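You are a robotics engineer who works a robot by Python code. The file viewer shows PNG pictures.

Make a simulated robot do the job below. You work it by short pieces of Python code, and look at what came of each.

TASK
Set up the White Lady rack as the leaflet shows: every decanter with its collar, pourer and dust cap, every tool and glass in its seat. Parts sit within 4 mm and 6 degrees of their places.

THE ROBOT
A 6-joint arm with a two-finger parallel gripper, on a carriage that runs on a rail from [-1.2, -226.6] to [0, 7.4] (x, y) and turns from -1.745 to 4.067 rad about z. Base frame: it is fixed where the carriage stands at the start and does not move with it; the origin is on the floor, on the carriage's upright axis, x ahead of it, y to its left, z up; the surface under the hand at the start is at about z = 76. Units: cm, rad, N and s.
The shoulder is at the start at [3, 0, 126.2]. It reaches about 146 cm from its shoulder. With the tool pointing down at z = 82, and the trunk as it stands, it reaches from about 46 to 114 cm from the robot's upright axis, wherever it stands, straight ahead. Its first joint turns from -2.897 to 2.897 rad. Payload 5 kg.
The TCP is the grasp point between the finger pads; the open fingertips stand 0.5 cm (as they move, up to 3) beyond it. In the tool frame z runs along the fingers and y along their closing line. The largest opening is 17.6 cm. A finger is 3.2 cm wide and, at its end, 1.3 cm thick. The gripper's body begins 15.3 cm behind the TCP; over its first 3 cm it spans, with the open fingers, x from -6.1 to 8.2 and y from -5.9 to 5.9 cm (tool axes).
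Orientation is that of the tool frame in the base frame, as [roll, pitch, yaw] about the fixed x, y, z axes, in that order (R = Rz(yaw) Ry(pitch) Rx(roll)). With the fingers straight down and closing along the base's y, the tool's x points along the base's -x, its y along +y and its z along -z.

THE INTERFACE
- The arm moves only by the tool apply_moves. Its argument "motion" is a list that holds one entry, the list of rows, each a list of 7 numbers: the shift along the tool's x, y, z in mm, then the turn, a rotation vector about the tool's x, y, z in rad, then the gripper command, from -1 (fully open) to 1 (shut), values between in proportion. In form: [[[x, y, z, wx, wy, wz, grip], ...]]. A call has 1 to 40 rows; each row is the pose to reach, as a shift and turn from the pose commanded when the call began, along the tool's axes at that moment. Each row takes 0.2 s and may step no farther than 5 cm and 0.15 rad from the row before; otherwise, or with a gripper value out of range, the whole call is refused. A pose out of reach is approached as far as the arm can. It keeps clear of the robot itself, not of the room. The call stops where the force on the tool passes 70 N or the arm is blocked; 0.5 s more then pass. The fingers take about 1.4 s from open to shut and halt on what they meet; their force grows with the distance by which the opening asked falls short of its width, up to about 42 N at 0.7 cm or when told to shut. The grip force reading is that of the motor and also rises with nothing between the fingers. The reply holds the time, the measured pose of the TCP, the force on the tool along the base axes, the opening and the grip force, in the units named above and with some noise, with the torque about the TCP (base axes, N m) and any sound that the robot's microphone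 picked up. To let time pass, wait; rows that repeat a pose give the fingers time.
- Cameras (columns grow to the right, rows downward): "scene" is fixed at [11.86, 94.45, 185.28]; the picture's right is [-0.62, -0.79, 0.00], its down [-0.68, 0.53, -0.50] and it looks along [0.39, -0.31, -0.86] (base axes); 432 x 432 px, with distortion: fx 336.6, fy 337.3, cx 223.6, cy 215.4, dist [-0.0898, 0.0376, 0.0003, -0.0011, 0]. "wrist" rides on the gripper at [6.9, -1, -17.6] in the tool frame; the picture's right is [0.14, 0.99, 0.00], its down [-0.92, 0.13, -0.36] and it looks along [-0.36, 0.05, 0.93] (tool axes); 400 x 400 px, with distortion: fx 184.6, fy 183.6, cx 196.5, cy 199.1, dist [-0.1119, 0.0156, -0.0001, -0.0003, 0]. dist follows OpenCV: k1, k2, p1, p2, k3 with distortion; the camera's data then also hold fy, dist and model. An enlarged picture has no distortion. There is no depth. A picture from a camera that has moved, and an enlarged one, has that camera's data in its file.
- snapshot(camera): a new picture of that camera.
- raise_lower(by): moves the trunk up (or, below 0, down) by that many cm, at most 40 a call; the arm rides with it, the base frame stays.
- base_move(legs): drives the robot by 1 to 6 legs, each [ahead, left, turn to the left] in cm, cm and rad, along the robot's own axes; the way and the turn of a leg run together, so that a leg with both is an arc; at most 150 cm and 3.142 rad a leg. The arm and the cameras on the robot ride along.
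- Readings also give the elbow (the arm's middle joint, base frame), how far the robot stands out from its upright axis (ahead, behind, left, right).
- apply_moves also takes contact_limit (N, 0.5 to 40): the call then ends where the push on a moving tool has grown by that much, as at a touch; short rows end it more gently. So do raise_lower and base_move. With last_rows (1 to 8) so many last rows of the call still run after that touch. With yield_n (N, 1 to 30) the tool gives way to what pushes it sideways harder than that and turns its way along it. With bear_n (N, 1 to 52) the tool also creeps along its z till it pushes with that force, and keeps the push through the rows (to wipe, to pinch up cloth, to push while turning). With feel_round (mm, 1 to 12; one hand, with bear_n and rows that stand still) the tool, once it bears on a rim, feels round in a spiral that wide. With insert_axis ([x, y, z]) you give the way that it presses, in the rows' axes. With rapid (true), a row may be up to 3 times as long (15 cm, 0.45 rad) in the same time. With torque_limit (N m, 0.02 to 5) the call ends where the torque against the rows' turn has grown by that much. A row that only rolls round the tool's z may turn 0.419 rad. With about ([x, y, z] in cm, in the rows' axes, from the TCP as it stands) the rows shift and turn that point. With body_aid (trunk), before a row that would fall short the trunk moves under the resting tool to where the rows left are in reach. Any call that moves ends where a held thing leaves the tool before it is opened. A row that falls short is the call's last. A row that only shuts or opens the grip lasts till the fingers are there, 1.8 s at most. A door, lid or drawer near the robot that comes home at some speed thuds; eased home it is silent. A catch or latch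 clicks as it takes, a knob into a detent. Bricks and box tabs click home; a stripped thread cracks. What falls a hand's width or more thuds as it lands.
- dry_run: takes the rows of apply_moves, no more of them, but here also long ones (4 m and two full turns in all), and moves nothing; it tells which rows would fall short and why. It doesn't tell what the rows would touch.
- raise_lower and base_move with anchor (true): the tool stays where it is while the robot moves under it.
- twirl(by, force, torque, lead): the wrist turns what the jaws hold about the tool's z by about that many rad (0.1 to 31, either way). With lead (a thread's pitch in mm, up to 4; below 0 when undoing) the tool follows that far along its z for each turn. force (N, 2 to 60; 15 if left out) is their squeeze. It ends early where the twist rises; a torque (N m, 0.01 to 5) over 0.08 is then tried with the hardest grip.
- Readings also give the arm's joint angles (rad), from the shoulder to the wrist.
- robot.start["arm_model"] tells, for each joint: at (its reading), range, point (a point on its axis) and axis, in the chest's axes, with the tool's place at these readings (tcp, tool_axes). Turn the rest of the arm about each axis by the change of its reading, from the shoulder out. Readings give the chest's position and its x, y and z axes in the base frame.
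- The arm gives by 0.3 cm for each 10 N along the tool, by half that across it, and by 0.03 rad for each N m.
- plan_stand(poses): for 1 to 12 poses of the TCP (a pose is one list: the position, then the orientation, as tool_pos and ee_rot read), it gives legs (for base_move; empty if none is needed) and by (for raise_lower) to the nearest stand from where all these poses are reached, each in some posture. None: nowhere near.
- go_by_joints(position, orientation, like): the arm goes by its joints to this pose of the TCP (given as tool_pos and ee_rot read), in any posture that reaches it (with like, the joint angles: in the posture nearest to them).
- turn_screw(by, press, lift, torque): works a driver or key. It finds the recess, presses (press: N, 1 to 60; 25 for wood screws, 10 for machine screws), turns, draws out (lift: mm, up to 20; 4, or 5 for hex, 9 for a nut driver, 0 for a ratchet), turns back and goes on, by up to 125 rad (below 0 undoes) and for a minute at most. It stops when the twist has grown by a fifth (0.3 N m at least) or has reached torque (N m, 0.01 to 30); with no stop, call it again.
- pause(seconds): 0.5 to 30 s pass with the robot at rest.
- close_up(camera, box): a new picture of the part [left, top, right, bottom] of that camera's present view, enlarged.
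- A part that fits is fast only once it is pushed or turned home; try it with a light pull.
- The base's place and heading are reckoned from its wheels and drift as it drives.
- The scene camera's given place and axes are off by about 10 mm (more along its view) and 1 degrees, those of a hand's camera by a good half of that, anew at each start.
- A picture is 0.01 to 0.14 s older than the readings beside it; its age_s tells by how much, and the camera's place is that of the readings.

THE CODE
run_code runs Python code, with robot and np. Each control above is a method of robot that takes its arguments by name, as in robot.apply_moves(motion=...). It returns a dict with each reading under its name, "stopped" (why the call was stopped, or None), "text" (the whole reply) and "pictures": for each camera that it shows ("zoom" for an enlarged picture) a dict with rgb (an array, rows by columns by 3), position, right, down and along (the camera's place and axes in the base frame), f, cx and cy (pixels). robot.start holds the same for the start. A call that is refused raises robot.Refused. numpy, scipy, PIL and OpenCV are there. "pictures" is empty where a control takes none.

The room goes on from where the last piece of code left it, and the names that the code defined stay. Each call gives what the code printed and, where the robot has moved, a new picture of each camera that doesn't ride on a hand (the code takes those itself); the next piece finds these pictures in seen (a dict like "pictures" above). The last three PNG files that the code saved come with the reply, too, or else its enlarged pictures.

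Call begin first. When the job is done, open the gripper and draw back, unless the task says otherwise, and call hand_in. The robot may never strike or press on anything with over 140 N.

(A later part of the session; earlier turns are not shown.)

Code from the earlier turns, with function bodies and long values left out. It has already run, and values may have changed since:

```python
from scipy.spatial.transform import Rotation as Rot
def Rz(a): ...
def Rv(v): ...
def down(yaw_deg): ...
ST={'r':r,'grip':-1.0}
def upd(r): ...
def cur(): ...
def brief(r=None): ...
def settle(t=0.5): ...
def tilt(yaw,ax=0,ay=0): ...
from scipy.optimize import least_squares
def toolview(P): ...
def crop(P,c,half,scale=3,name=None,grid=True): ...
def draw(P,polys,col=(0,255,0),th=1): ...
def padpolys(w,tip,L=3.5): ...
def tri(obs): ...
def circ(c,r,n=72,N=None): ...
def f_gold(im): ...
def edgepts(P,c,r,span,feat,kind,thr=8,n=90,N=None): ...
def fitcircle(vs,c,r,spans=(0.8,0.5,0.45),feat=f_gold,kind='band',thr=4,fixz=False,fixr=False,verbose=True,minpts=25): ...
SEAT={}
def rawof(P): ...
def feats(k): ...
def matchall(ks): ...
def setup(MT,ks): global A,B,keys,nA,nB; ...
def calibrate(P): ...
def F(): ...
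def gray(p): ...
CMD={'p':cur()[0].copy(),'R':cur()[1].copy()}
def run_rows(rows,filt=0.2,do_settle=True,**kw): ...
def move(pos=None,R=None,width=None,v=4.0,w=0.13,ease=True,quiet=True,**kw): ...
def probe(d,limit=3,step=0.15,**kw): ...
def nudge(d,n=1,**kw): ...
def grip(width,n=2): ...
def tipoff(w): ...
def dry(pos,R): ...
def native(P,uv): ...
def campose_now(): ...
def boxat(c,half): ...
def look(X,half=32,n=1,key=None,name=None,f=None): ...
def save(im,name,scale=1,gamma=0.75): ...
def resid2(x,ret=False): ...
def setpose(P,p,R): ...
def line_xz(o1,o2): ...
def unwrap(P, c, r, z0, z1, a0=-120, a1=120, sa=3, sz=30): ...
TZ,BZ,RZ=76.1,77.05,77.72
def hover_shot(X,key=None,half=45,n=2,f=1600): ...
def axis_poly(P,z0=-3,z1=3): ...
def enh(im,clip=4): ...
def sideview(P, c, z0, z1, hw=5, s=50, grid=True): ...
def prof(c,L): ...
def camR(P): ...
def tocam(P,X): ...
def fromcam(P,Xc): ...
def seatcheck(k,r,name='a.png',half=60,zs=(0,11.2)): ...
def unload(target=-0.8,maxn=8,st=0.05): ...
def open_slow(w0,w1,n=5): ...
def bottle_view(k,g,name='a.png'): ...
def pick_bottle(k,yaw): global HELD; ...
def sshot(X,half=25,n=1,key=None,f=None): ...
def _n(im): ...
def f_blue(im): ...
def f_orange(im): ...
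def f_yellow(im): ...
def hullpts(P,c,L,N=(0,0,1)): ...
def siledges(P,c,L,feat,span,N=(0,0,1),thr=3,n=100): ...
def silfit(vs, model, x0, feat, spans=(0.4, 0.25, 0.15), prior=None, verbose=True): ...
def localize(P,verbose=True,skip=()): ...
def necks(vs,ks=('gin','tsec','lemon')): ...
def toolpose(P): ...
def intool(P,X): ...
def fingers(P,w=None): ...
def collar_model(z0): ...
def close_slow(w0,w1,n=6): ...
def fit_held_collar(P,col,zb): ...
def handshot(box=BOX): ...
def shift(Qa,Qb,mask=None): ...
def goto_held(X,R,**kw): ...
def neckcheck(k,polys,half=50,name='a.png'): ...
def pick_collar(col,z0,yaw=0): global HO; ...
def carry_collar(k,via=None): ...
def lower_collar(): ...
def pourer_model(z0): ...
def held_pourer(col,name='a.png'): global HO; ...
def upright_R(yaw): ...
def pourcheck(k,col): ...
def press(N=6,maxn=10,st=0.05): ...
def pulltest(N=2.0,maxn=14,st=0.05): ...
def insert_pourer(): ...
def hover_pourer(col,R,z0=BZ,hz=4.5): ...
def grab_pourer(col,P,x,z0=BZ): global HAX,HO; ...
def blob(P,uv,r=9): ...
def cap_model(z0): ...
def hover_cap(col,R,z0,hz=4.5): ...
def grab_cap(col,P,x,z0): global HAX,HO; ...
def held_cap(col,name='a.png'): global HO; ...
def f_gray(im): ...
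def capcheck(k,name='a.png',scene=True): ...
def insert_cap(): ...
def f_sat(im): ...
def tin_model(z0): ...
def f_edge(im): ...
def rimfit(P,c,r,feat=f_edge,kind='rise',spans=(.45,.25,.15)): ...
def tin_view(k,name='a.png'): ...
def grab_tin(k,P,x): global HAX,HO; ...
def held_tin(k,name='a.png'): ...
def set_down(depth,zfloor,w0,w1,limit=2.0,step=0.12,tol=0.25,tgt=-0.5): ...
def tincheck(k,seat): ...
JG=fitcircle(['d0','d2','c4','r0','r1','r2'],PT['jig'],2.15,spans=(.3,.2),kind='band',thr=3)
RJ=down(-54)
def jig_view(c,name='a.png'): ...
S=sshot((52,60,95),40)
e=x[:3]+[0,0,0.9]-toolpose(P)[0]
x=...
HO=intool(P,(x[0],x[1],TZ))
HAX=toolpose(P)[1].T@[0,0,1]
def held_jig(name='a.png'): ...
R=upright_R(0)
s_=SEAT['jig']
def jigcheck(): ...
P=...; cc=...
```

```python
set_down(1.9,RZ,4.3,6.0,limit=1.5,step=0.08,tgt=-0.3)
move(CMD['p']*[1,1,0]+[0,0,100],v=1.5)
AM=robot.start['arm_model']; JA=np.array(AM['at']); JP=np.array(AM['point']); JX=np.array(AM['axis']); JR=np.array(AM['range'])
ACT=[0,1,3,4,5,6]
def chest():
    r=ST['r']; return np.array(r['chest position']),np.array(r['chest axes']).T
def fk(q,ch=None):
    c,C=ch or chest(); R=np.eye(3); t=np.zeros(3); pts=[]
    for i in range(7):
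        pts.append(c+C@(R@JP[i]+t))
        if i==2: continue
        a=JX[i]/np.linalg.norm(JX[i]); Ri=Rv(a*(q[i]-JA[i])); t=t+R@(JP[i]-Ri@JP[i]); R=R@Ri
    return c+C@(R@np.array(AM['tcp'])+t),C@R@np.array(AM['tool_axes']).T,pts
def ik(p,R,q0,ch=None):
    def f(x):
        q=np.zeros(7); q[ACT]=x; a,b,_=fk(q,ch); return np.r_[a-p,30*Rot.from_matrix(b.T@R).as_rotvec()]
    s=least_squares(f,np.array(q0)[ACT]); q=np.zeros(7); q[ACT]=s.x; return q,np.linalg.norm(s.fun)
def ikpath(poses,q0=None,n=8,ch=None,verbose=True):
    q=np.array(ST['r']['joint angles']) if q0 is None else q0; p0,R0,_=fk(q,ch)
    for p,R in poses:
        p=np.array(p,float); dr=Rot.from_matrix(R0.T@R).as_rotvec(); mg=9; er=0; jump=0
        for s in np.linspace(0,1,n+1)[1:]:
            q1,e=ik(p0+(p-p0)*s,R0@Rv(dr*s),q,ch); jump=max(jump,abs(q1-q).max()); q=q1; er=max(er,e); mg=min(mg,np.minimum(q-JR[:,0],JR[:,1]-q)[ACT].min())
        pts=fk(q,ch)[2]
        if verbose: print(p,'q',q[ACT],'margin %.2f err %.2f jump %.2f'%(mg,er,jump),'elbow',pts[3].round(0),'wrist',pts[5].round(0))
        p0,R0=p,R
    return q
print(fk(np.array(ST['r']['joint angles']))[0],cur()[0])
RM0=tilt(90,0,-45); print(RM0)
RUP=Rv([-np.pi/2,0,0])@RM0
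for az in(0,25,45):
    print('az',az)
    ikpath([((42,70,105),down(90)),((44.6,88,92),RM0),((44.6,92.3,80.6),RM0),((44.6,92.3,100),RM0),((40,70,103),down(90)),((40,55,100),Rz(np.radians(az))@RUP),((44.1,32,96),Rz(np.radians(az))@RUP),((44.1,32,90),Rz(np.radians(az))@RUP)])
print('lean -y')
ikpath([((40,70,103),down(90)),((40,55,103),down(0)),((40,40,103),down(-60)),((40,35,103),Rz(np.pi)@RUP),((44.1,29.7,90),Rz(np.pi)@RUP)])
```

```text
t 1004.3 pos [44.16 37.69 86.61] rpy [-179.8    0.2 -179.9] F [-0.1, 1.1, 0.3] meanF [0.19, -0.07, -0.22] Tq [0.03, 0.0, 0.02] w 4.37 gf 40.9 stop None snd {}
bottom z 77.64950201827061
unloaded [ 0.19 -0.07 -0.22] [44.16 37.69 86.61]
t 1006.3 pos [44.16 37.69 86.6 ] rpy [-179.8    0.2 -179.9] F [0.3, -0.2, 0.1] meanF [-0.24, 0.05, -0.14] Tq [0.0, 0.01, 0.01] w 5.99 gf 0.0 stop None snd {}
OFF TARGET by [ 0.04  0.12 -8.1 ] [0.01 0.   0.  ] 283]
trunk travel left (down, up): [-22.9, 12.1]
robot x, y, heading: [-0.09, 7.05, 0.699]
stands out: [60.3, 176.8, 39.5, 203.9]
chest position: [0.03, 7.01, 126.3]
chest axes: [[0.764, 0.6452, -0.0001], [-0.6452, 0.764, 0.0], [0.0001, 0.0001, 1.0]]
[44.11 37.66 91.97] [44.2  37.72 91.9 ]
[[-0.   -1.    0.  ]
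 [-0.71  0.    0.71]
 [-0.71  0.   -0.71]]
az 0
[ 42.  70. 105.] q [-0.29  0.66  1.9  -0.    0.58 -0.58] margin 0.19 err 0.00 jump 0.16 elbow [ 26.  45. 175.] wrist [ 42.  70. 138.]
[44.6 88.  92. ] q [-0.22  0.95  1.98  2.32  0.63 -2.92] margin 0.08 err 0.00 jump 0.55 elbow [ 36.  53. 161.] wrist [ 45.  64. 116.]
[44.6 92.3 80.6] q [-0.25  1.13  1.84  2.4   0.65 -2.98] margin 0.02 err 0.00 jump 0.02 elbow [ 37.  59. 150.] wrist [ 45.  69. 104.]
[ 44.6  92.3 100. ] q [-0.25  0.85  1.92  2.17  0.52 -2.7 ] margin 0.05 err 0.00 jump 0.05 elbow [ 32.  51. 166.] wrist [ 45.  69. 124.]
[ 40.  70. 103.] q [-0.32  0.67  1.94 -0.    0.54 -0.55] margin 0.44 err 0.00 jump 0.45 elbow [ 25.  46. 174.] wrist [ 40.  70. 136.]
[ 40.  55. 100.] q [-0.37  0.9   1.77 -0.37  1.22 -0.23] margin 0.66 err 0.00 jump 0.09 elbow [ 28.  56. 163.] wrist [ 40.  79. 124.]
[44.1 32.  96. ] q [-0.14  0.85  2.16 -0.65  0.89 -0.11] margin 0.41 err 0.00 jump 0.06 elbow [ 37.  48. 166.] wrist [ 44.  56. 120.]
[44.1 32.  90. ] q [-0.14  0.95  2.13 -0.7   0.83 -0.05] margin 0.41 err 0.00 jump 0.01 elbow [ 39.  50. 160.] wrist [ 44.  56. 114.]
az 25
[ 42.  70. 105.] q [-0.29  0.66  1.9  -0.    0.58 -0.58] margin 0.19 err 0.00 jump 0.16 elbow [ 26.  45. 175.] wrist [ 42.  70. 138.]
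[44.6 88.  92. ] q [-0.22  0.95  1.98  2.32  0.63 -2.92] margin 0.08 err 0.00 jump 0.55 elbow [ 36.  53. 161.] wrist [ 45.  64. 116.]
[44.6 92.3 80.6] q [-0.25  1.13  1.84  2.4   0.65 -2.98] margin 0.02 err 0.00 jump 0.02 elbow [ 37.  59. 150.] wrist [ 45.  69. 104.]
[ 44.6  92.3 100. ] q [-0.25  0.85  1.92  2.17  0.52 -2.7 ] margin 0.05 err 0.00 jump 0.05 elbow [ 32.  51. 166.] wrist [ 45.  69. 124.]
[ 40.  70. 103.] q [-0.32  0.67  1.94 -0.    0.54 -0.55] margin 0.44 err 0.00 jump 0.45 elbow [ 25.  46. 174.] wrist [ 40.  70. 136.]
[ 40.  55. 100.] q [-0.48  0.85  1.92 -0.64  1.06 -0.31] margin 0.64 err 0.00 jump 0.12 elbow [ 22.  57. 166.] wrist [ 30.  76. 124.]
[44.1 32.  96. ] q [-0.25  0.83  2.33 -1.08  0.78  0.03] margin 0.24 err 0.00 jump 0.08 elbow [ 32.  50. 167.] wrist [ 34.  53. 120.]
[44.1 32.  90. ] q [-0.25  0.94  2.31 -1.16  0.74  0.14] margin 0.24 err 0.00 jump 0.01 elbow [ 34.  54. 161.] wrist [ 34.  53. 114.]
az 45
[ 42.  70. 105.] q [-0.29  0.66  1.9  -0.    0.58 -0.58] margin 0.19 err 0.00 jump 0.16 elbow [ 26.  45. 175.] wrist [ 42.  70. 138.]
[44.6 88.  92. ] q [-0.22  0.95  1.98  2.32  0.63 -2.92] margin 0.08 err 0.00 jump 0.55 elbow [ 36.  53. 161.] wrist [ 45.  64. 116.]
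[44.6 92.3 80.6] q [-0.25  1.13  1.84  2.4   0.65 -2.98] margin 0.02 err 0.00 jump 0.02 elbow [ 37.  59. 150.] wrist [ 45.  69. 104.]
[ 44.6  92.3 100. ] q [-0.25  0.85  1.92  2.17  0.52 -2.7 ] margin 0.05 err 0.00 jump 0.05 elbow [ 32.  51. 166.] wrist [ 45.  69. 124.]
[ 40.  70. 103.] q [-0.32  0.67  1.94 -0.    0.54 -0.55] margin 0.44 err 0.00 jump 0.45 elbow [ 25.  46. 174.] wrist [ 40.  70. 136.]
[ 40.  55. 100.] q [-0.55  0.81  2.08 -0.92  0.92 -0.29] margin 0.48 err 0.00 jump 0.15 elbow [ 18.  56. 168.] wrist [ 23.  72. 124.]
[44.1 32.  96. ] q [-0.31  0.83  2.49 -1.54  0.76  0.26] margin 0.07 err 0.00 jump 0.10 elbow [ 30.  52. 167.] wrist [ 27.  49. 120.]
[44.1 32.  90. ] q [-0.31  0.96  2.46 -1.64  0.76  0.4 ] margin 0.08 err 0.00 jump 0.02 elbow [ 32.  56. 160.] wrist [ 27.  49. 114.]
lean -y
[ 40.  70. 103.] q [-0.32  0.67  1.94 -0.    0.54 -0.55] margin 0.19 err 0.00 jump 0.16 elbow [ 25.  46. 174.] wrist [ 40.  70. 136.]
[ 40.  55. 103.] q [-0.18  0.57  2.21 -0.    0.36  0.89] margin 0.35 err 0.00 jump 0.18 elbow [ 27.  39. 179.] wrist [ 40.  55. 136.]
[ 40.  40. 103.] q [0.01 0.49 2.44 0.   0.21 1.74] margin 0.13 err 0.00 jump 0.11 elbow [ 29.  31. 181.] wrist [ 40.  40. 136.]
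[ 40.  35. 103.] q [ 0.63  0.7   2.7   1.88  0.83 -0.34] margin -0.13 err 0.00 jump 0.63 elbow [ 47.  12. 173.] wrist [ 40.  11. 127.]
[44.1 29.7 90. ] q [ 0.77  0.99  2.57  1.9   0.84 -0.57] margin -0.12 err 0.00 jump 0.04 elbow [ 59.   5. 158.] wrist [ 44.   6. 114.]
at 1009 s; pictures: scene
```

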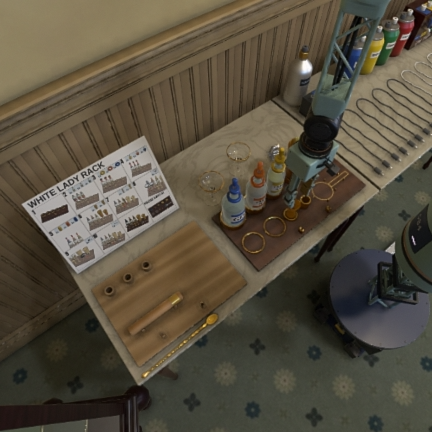

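```python
print(ST['mv']['text']); print(ST['r']['text']); print(CMD)
print(robot.dry_run(motion=[[[0,0,0,0,0,0,ST['grip']]]])['text'])
print(robot.dry_run(motion=[[[0,0,-20*i,0,0,0,ST['grip']] for i in range(1,6)]])['text'])
```

```text
t: 1008.1
tool_pos: [44.2, 37.74, 91.9]
ee_rot: [3.139, 0.001, -3.139]
wrist_force: [-0.1, 0.2, -0.9]
wrist_torque: [-0.05, 0.01, -0.01]
grip_width: 5.99
grip_force: 0.1
joint angles: [0.099, 0.717, 0.0, 2.423, 0.091, -0.002, 0.51]
elbow: [40.23, 35.05, 172.2]
out of reach, approached as far as the arm can: row 7 (row 7: the arm can't take that pose from this posture; short by 1.4 cm and 0.0 rad)
joints allow a turn about the tool's z of: [5.236, -6.283]
trunk travel left (down, up): [-22.9, 12.1]
robot x, y, heading: [-0.09, 7.05, 0.699]
stands out: [60.3, 176.8, 39.5, 203.9]
chest position: [0.03, 7.01, 126.3]
chest axes: [[0.764, 0.6452, -0.0001], [-0.6452, 0.764, 0.0], [0.0001, 0.0001, 1.0]]
t: 1008.6
tool_pos: [44.2, 37.72, 91.9]
ee_rot: [3.139, 0.001, -3.139]
wrist_force: [0.2, -0.2, 0.5]
mean force: [0.01, -0.2, -0.07]
wrist_torque: [0.0, 0.01, 0.01]
grip_width: 5.99
grip_force: 0.1
joint angles: [0.099, 0.717, 0.0, 2.423, 0.091, 0.0, 0.51]
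elbow: [40.23, 35.05, 172.2]
trunk travel left (down, up): [-22.9, 12.1]
robot x, y, heading: [-0.09, 7.04, 0.699]
stands out: [60.3, 176.8, 39.4, 203.9]
chest position: [0.03, 7.0, 126.3]
chest axes: [[0.764, 0.6452, -0.0001], [-0.6452, 0.764, 0.0], [0.0001, 0.0, 1.0]]
{'p': array([ 44.16,  37.6 , 100.  ]), 'R': array([[-1., -0.,  0.],
       [-0.,  1., -0.],
       [-0., -0., -1.]])}
every row is in reach
every row is in reach
at 1009 s; pictures: scene
```

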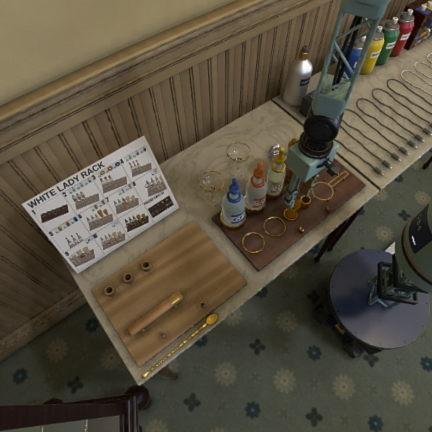

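```python
_run_rows=run_rows
def run_rows(rows,**kw):
    r=_run_rows(rows,**kw)
    if 'out of reach' in r['text']:
        CMD['p'],CMD['R']=cur(); print([l for l in r['text'].split('\n') if 'reach' in l]); brief(); raise RuntimeError('fell short')
    return r
CMD['p'],CMD['R']=cur()
nudge((0,0,0)); brief(); CMD['p'],CMD['R']=cur()
move(CMD['p']+[0,6,0],v=1); print(ST['r']['joint angles'])
move((43,52,100),down(0),v=2); print(ST['r']['joint angles'])
move((41,70,106),down(90)); print(ST['r']['joint angles']); brief()
c,C=chest(); ch=(c-[0,0,20],C)
q,_=ik(CMD['p'],CMD['R'],np.array(ST['r']['joint angles']),ch)
for az in(0,15):
    ikpath([((44.6,88,92),RM0),((44.6,92.3,80.6),RM0),((44.6,92.3,100),RM0),((40,75,105),down(90)),((40,55,100),Rz(np.radians(az))@RUP),((44.1,32,96),Rz(np.radians(az))@RUP),((44.1,32,90),Rz(np.radians(az))@RUP)],q0=q,ch=ch)
```

```text
t 1009.3 pos [44.19 37.72 91.91] rpy [ 179.9    0.1 -179.9] F [0.7, 0.7, 0.2] meanF [0.18, 0.11, 0.04] Tq [-0.01, -0.01, 0.02] w 5.99 gf 0.1 stop None snd {}
[0.007, 0.728, 0.0, 2.344, 0.002, 0.068, 0.691]
[-0.113, 0.613, 0.0, 2.231, -0.002, 0.297, 0.813]
[-0.307, 0.639, 0.0, 1.908, -0.009, 0.597, -0.55]
t 1019.3 pos [ 40.97  70.   105.82] rpy [-179.8   -0.4  -90.3] F [-0.3, 0.6, -0.4] meanF [-0.14, 0.5, 0.3] Tq [0.03, -0.02, 0.04] w 5.99 gf 0.2 stop None snd {}
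[44.6 88.  92. ] q [-0.22  0.66  1.98  1.93  0.47 -2.46] margin 0.54 err 0.00 jump 0.41 elbow [ 29.  44. 155.] wrist [ 45.  64. 116.]
[44.6 92.3 80.6] q [-0.25  0.84  1.92  2.16  0.51 -2.69] margin 0.31 err 0.00 jump 0.04 elbow [ 32.  51. 146.] wrist [ 45.  69. 104.]
[ 44.6  92.3 100. ] q [-0.25  0.6   1.87  1.59  0.42 -2.06] margin 0.37 err 0.00 jump 0.10 elbow [ 26.  42. 157.] wrist [ 45.  69. 124.]
[ 40.  75. 105.] q [-0.35  0.49  1.68 -0.    0.97 -0.52] margin 0.71 err 0.00 jump 0.35 elbow [ 20.  39. 161.] wrist [ 40.  75. 138.]
[ 40.  55. 100.] q [-0.37  0.66  1.72 -0.34  1.48 -0.33] margin 0.52 err 0.00 jump 0.08 elbow [ 23.  47. 155.] wrist [ 40.  79. 124.]
[44.1 32.  96. ] q [-0.14  0.54  2.13 -0.54  1.16 -0.33] margin 0.43 err 0.00 jump 0.06 elbow [ 27.  37. 160.] wrist [ 44.  56. 120.]
[44.1 32.  90. ] q [-0.14  0.63  2.15 -0.57  1.07 -0.27] margin 0.41 err 0.00 jump 0.01 elbow [ 30.  40. 156.] wrist [ 44.  56. 114.]
[44.6 88.  92. ] q [-0.22  0.66  1.98  1.93  0.47 -2.46] margin 0.54 err 0.00 jump 0.41 elbow [ 29.  44. 155.] wrist [ 45.  64. 116.]
[44.6 92.3 80.6] q [-0.25  0.84  1.92  2.16  0.51 -2.69] margin 0.31 err 0.00 jump 0.04 elbow [ 32.  51. 146.] wrist [ 45.  69. 104.]
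[ 44.6  92.3 100. ] q [-0.25  0.6   1.87  1.59  0.42 -2.06] margin 0.37 err 0.00 jump 0.10 elbow [ 26.  42. 157.] wrist [ 45.  69. 124.]
[ 40.  75. 105.] q [-0.35  0.49  1.68 -0.    0.97 -0.52] margin 0.71 err 0.00 jump 0.35 elbow [ 20.  39. 161.] wrist [ 40.  75. 138.]
[ 40.  55. 100.] q [-0.44  0.63  1.81 -0.48  1.39 -0.44] margin 0.62 err 0.00 jump 0.07 elbow [ 20.  47. 156.] wrist [ 34.  78. 124.]
[44.1 32.  96. ] q [-0.21  0.5   2.23 -0.7   1.07 -0.37] margin 0.33 err 0.00 jump 0.06 elbow [ 24.  37. 161.] wrist [ 38.  55. 120.]
[44.1 32.  90. ] q [-0.21  0.6   2.25 -0.75  0.98 -0.28] margin 0.31 err 0.00 jump 0.01 elbow [ 27.  41. 157.] wrist [ 38.  55. 114.]
at 1019 s; pictures: scene
```

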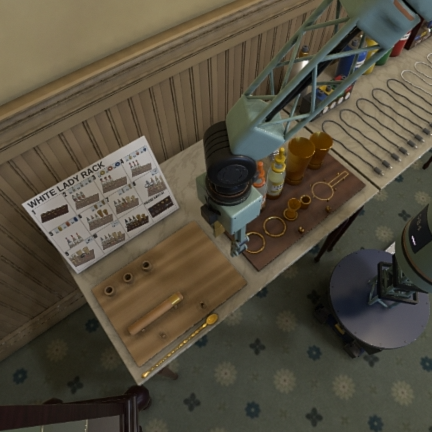

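```python
r=upd(robot.raise_lower(by=-20,anchor=True)); settle(); print(r['text']); CMD['p'],CMD['R']=cur()
MA=np.array([44.63,93.5,79.45])
tcp=MA-1.7*RM0[:,2]
move((44.6,82,100),down(90),width=4.6)
move(tcp+[0,-2,12],RM0,v=2,w=0.06); print(ST['r']['joint angles'])
move(tcp+[0,0,5],RM0,v=1.5,contact_limit=3); brief()
P=look(MA+[0,2,0],half=75,n=3,f=1200,key='m0')
def mudpoly(b,u,L=19,r=1.43): return [circ(b+u*s,r,N=u) for s in(0.5,L-.4)]
save(draw(P,mudpoly(np.array([44.66,104.55,79.45]),np.array([-0.003,-1,0]))+fingers(P)),'a.png')
```

```text
t: 1023.0
tool_pos: [40.99, 70.0, 106.07]
ee_rot: [-3.138, -0.005, -1.576]
wrist_force: [0.5, 0.4, -0.6]
wrist_torque: [0.04, -0.02, -0.02]
grip_width: 5.99
grip_force: 0.1
joint angles: [-0.305, 0.438, 0.0, 1.758, -0.005, 0.949, -0.555]
elbow: [19.03, 35.55, 163.21]
trunk travel left (down, up): [-2.9, 32.1]
robot x, y, heading: [-0.09, 7.04, 0.699]
stands out: [79.1, 176.8, 39.4, 203.9]
chest position: [-0.01, 7.1, 106.24]
chest axes: [[0.764, 0.6452, 0.0001], [-0.6452, 0.764, 0.0], [0.0, -0.0001, 1.0]]
[-0.237, 0.668, 0.0, 1.939, 1.88, 0.456, -2.388]
t 1034.3 pos [44.6  92.34 85.69] rpy [180.   45.2 -90.2] F [0.2, 0.5, 0.9] meanF [-0.15, 0.23, -0.08] Tq [0.0, 0.0, 0.01] w 4.59 gf 0.1 stop None snd {}
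at 1034 s; pictures: scene, a.png
```

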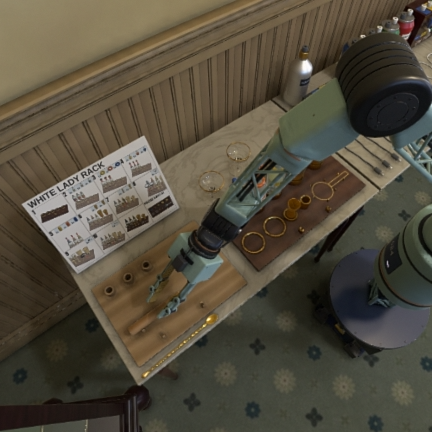

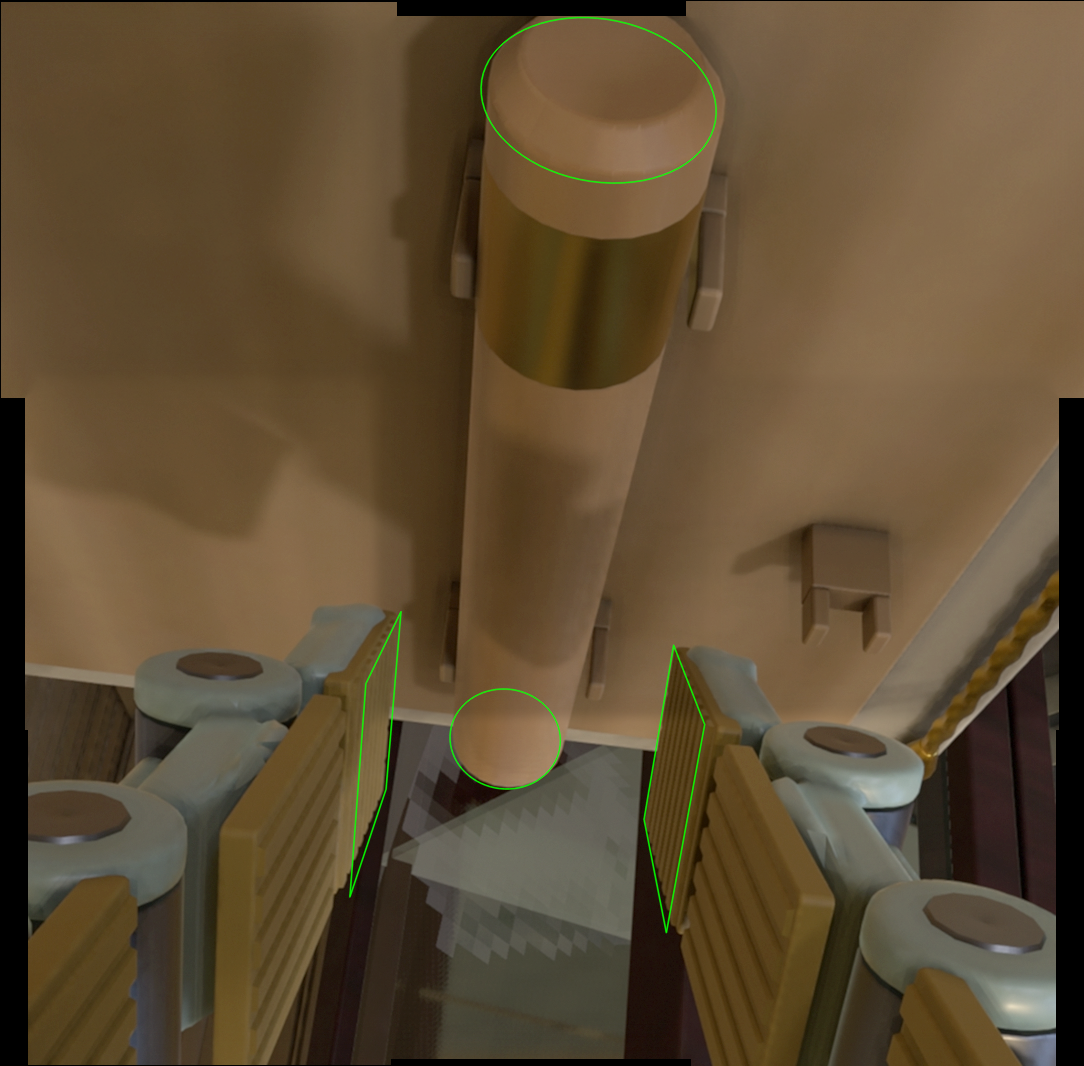

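```python
print(toolpose(P)[0])
e=np.array([44.52-toolpose(P)[0][0],0,tcp[2]+0.05-toolpose(P)[0][2]])
move(CMD['p']+e,v=0.8,contact_limit=2.5); brief()
P=look(MA+[0,0,0],half=90,n=3,f=1000,key='m1')
print(toolpose(P)[0])
save(draw(P,mudpoly(np.array([44.53,104.55,79.45]),np.array([0,-1,0]))+fingers(P)),'a.png')
S=sshot(MA,25); save(S,'b.png',2)
```

```text
[44.45 92.34 85.74]
t 1037.6 pos [44.6  92.44 80.68] rpy [180.   45.2 -90.2] F [0.5, -0.4, -0.2] meanF [0.03, 0.4, -0.17] Tq [-0.01, 0.01, 0.01] w 4.59 gf 0.2 stop None snd {}
[44.51 92.46 80.71]
at 1038 s; pictures: scene, a.png, b.png
```

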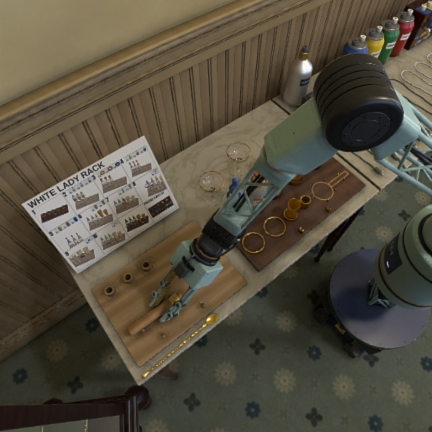

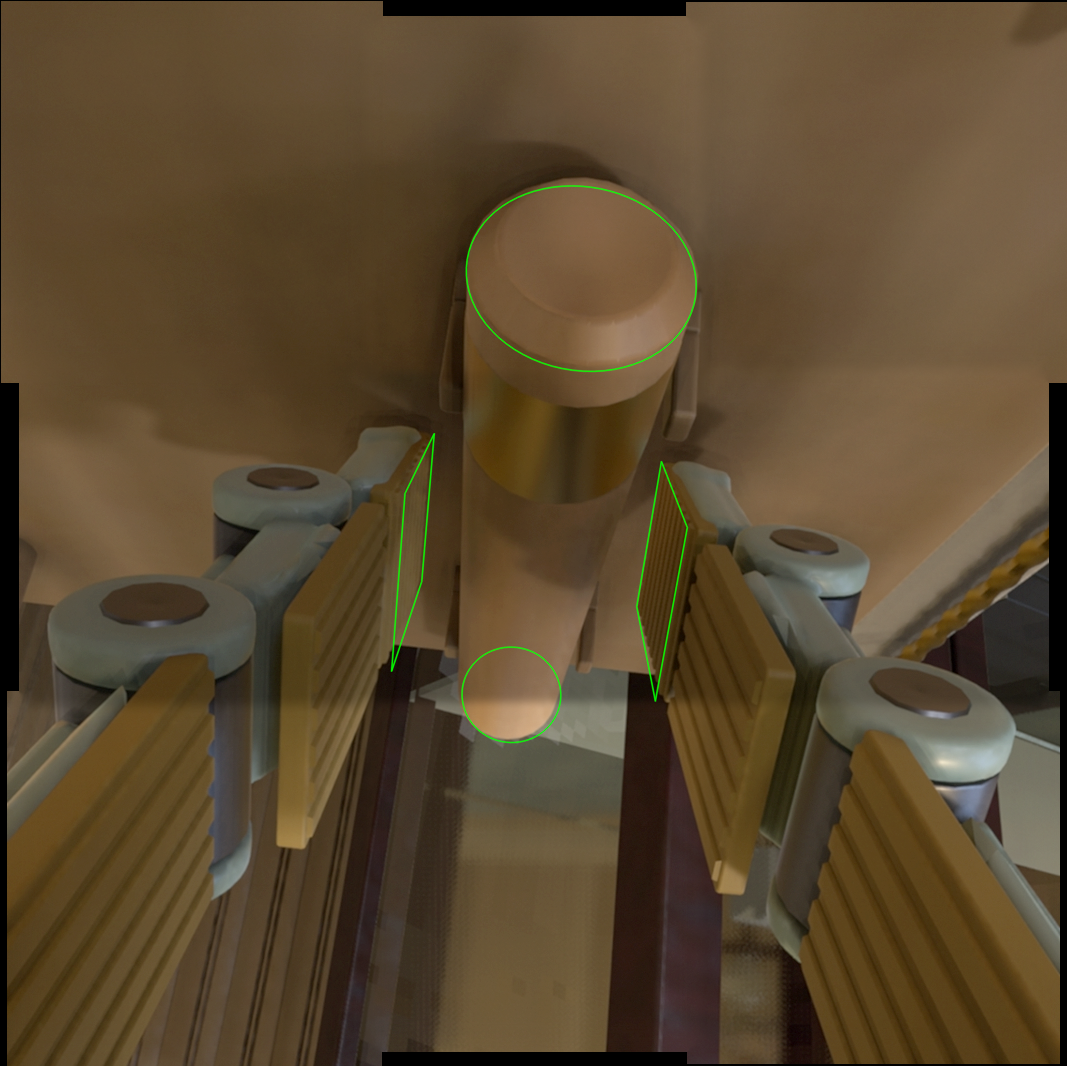

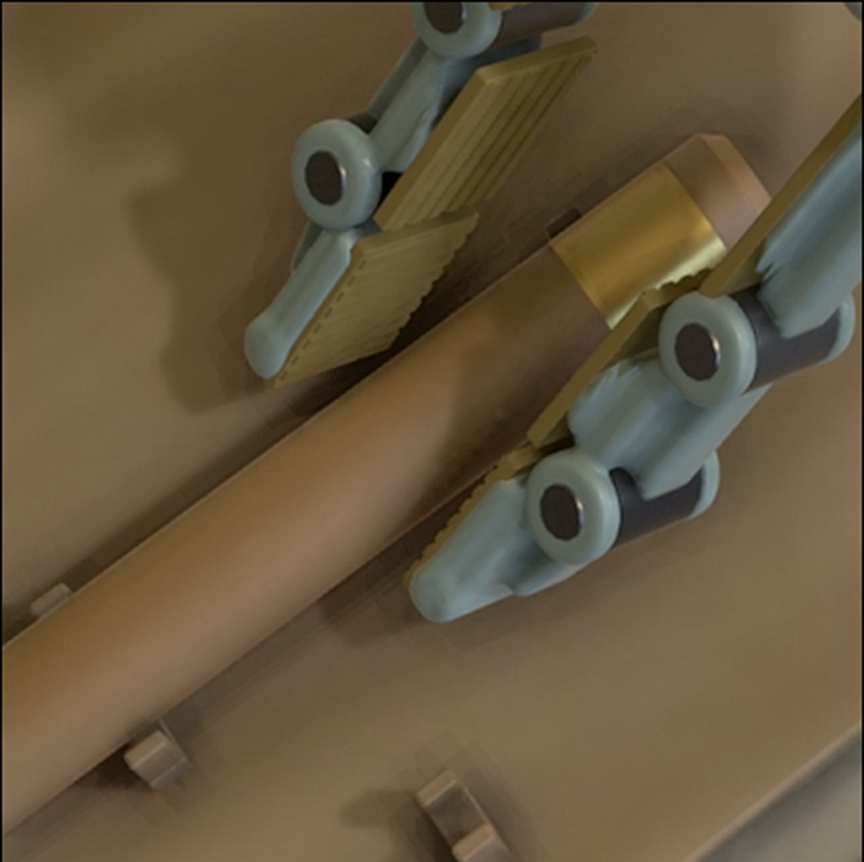

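```python
HO=intool(P,(44.53,104.55,79.42)); HAX=toolpose(P)[1].T@np.array([0,-1.,0]); print(HO,HAX)
close_slow(4.2,3.1,4); close_slow(2.75,1.7,4); brief()
nudge((0,0,1.2),5); brief(); nudge((0,0,2),5); settle(1); brief()
def held_mud(name='a.png'):
    tp,tR=cur(); P=look(tp+tR@(HO+HAX*12),half=80,n=3,f=1200,key='mh'); p,R=toolpose(P)
    save(draw(P,mudpoly(p+R@HO,R@HAX)),name); return P
P=held_mud()
S=sshot(MA+[0,1.5,3.2],36,2,key='hs'); p,R=toolpose(P); save(draw(S,mudpoly(p+R@HO,R@HAX)),'b.png')
```

```text
[-7.6  -0.    9.49] [ 0.7  -0.   -0.71]
t 1041.2 pos [44.6  92.44 80.68] rpy [180.   45.2 -90.2] F [0.0, 0.3, -0.7] meanF [0.41, 0.14, 0.12] Tq [-0.01, -0.04, 0.02] w 2.83 gf 39.2 stop None snd {}
t 1043.2 pos [44.63 92.39 81.9 ] rpy [179.9  45.1 -90.1] F [-0.7, -0.1, 0.5] meanF [0.18, 0.03, -0.63] Tq [-0.03, -0.02, 0.01] w 2.83 gf 39.2 stop None snd {}
t 1046.1 pos [44.52 92.37 83.82] rpy [180.   45.1 -90. ] F [-0.3, 0.3, -0.9] meanF [0.02, -0.17, -0.74] Tq [-0.04, 0.02, 0.02] w 2.83 gf 39.6 stop None snd {}
at 1046 s; pictures: scene, a.png, b.png
```

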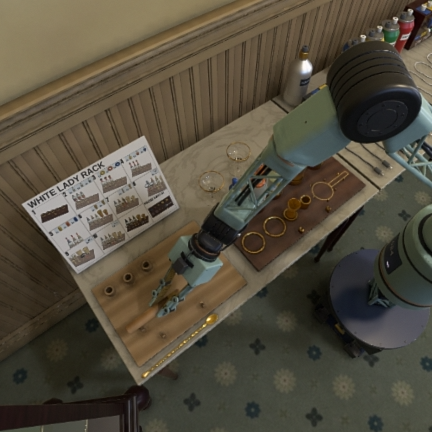

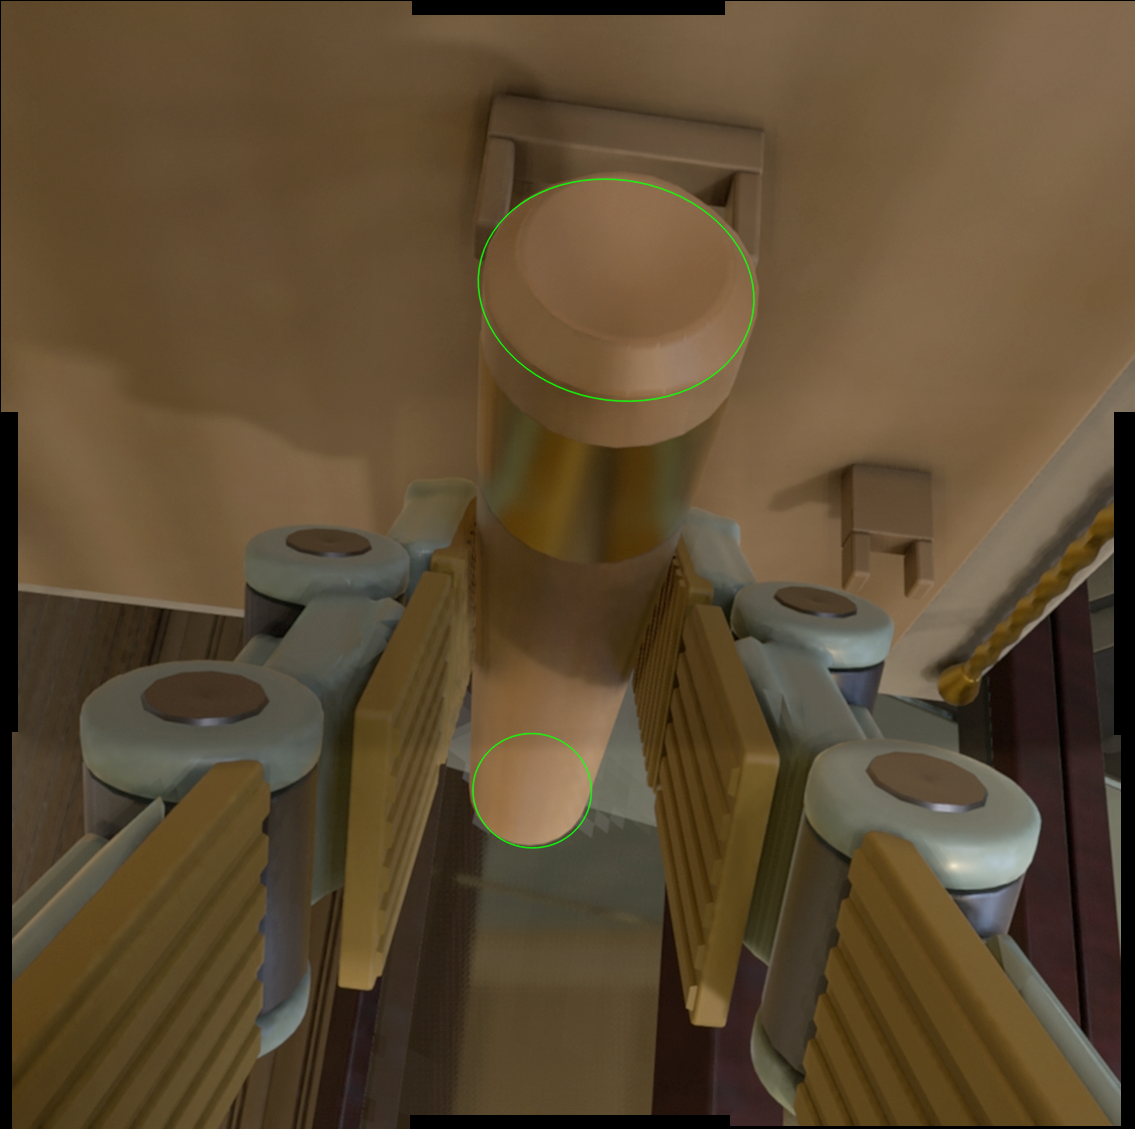

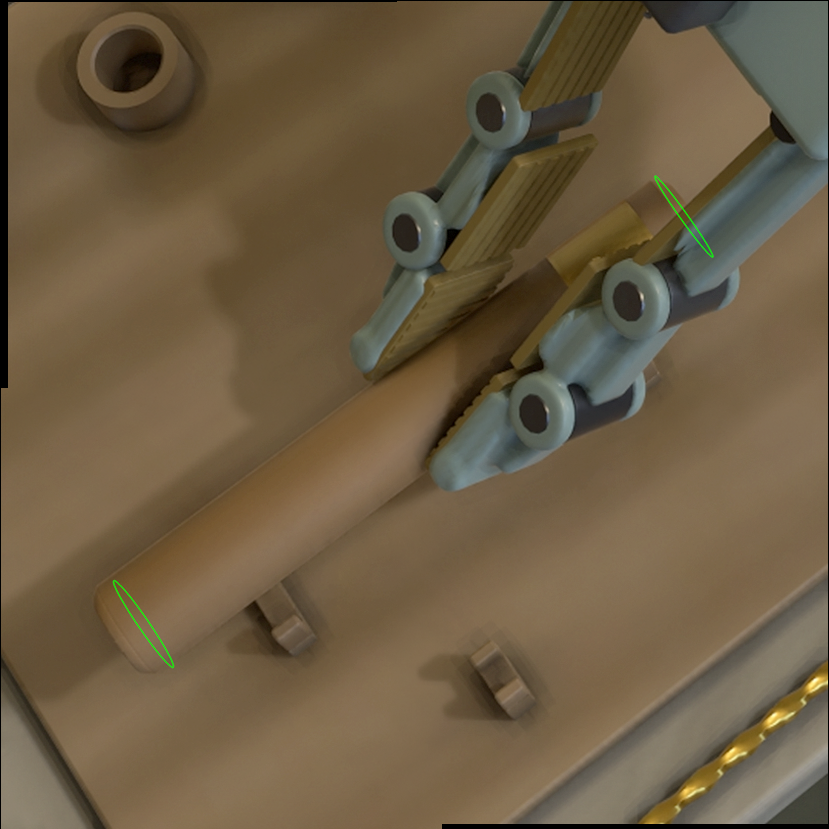

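```python
HO=HO+RM0.T@np.array([0,0.15,-0.09])
def R_for(az):
    R=Rz(np.radians(az))@RUP; a=R@HAX; ax=np.cross(a,[0,0,1.])
    return Rv(ax/max(np.linalg.norm(ax),1e-9)*np.arctan2(np.linalg.norm(ax),a[2]))@R
move((44.6,90,98),v=1.8)
move((41,76,105),down(90),v=1.8,w=0.06); print(ST['r']['joint angles'])
RU=R_for(10)
move((40,52,102),RU,v=1.8,w=0.06); print(ST['r']['joint angles']); brief()
P=held_mud()
p,R=toolpose(P); S=sshot(p+R@(HO+HAX*9),36,2,key='hs'); save(draw(S,mudpoly(p+R@HO,R@HAX,19.2)),'b.png'); print(p+R@HO,R@HAX)
```

```text
[-0.342, 0.515, 0.0, 1.641, 0.005, 0.988, -0.531]
[-0.398, 0.585, 0.0, 1.829, -0.442, 1.41, -0.422]
t 1059.0 pos [ 40.22  52.12 101.84] rpy [179.7 -44.6 -79.6] F [-0.2, -0.5, -0.6] meanF [0.45, 0.12, -0.83] Tq [0.02, 0.0, -0.01] w 2.83 gf 39.5 stop None snd {}
[40.32 50.78 89.65] [ 0. -0.  1.]
at 1059 s; pictures: scene, a.png, b.png
```

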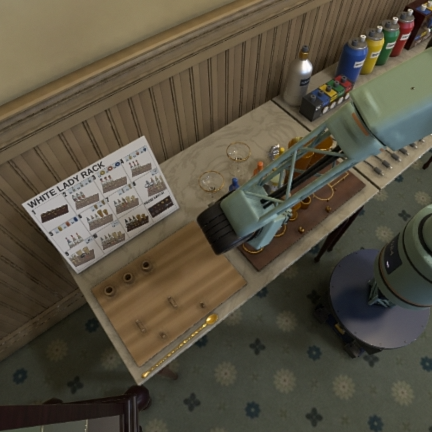

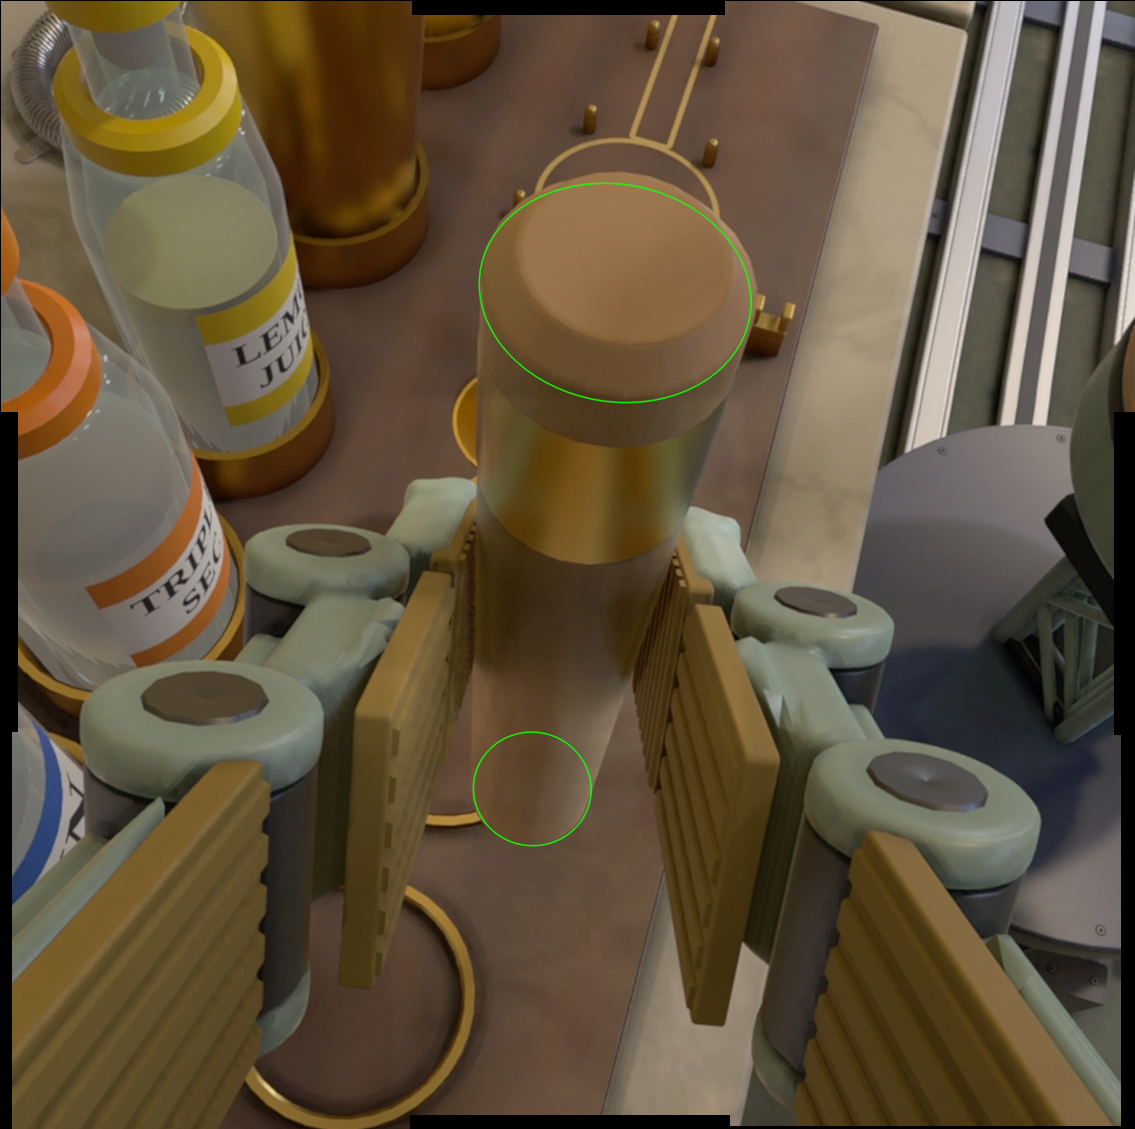

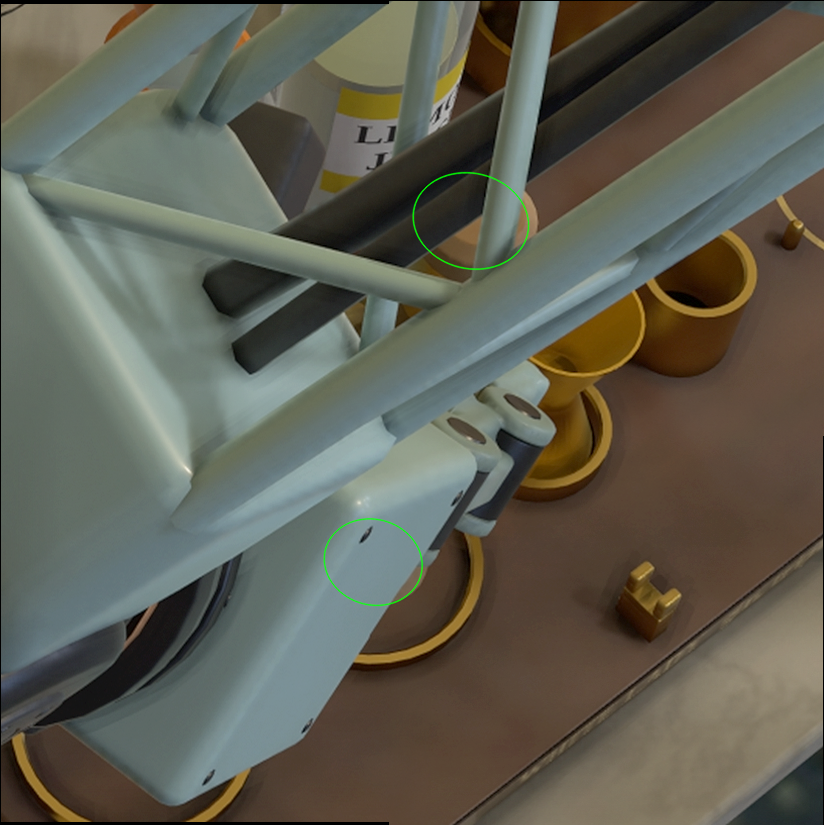

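```python
s_=SEAT['mud']
goto_held((42.5,s_[1]+2,89.5),RU,v=1.8); goto_held((s_[0],s_[1],87),RU,v=1.2); goto_held((s_[0],s_[1],82.4),RU,v=0.8,contact_limit=2.5); brief()
def mudcheck():
    P=look(s_[:3]+[0,-2,2],half=95,n=3,f=1100,key='h'); localize(P,skip=('gin','tsec','jig')); p,R=toolpose(P); N=R@HAX; h=p+R@HO
    print('held bottom',h,'axis',N,'corr',s_[:2]-h[:2])
    Q=draw(P,mudpoly(h,N,19.2)); Q=draw(Q,[circ(s_[:3],s_[3])],(255,0,0)); save(Q,'a.png')
    Z=look(s_[:3],half=25,n=1,f=2400,key='hz'); setpose(Z,P['position'],camR(P))
    Q=draw(Z,mudpoly(h,N,19.2)); Q=draw(Q,[circ(s_[:3],s_[3]+.19)],(255,0,0)); save(Q,'b.png')
    S=sshot(s_[:3]+[0,0,1],13,key='hs'); save(draw(S,mudpoly(h,N,19.2)+[circ(s_[:3],s_[3])]),'c.png',2)
    return P,s_[:2]-h[:2]
P,cc=mudcheck()
```

```text
t 1067.8 pos [44.1  32.28 94.6 ] rpy [-179.8  -44.7  -79.9] F [0.1, 0.1, -0.9] meanF [0.33, 0.15, -1.03] Tq [-0.03, 0.02, 0.04] w 2.83 gf 39.5 stop None snd {}
localize [-0.1  -0.02 -0.01] [-2.98  1.58  1.59] {'tinL': 29, 'tinS': 26, 'cp2': 36, 'mud': 56}
held bottom [44.12 30.88 82.41] axis [0. 0. 1.] corr [-0.03 -0.01]
at 1068 s; pictures: scene, a.png, b.png, c.png
```

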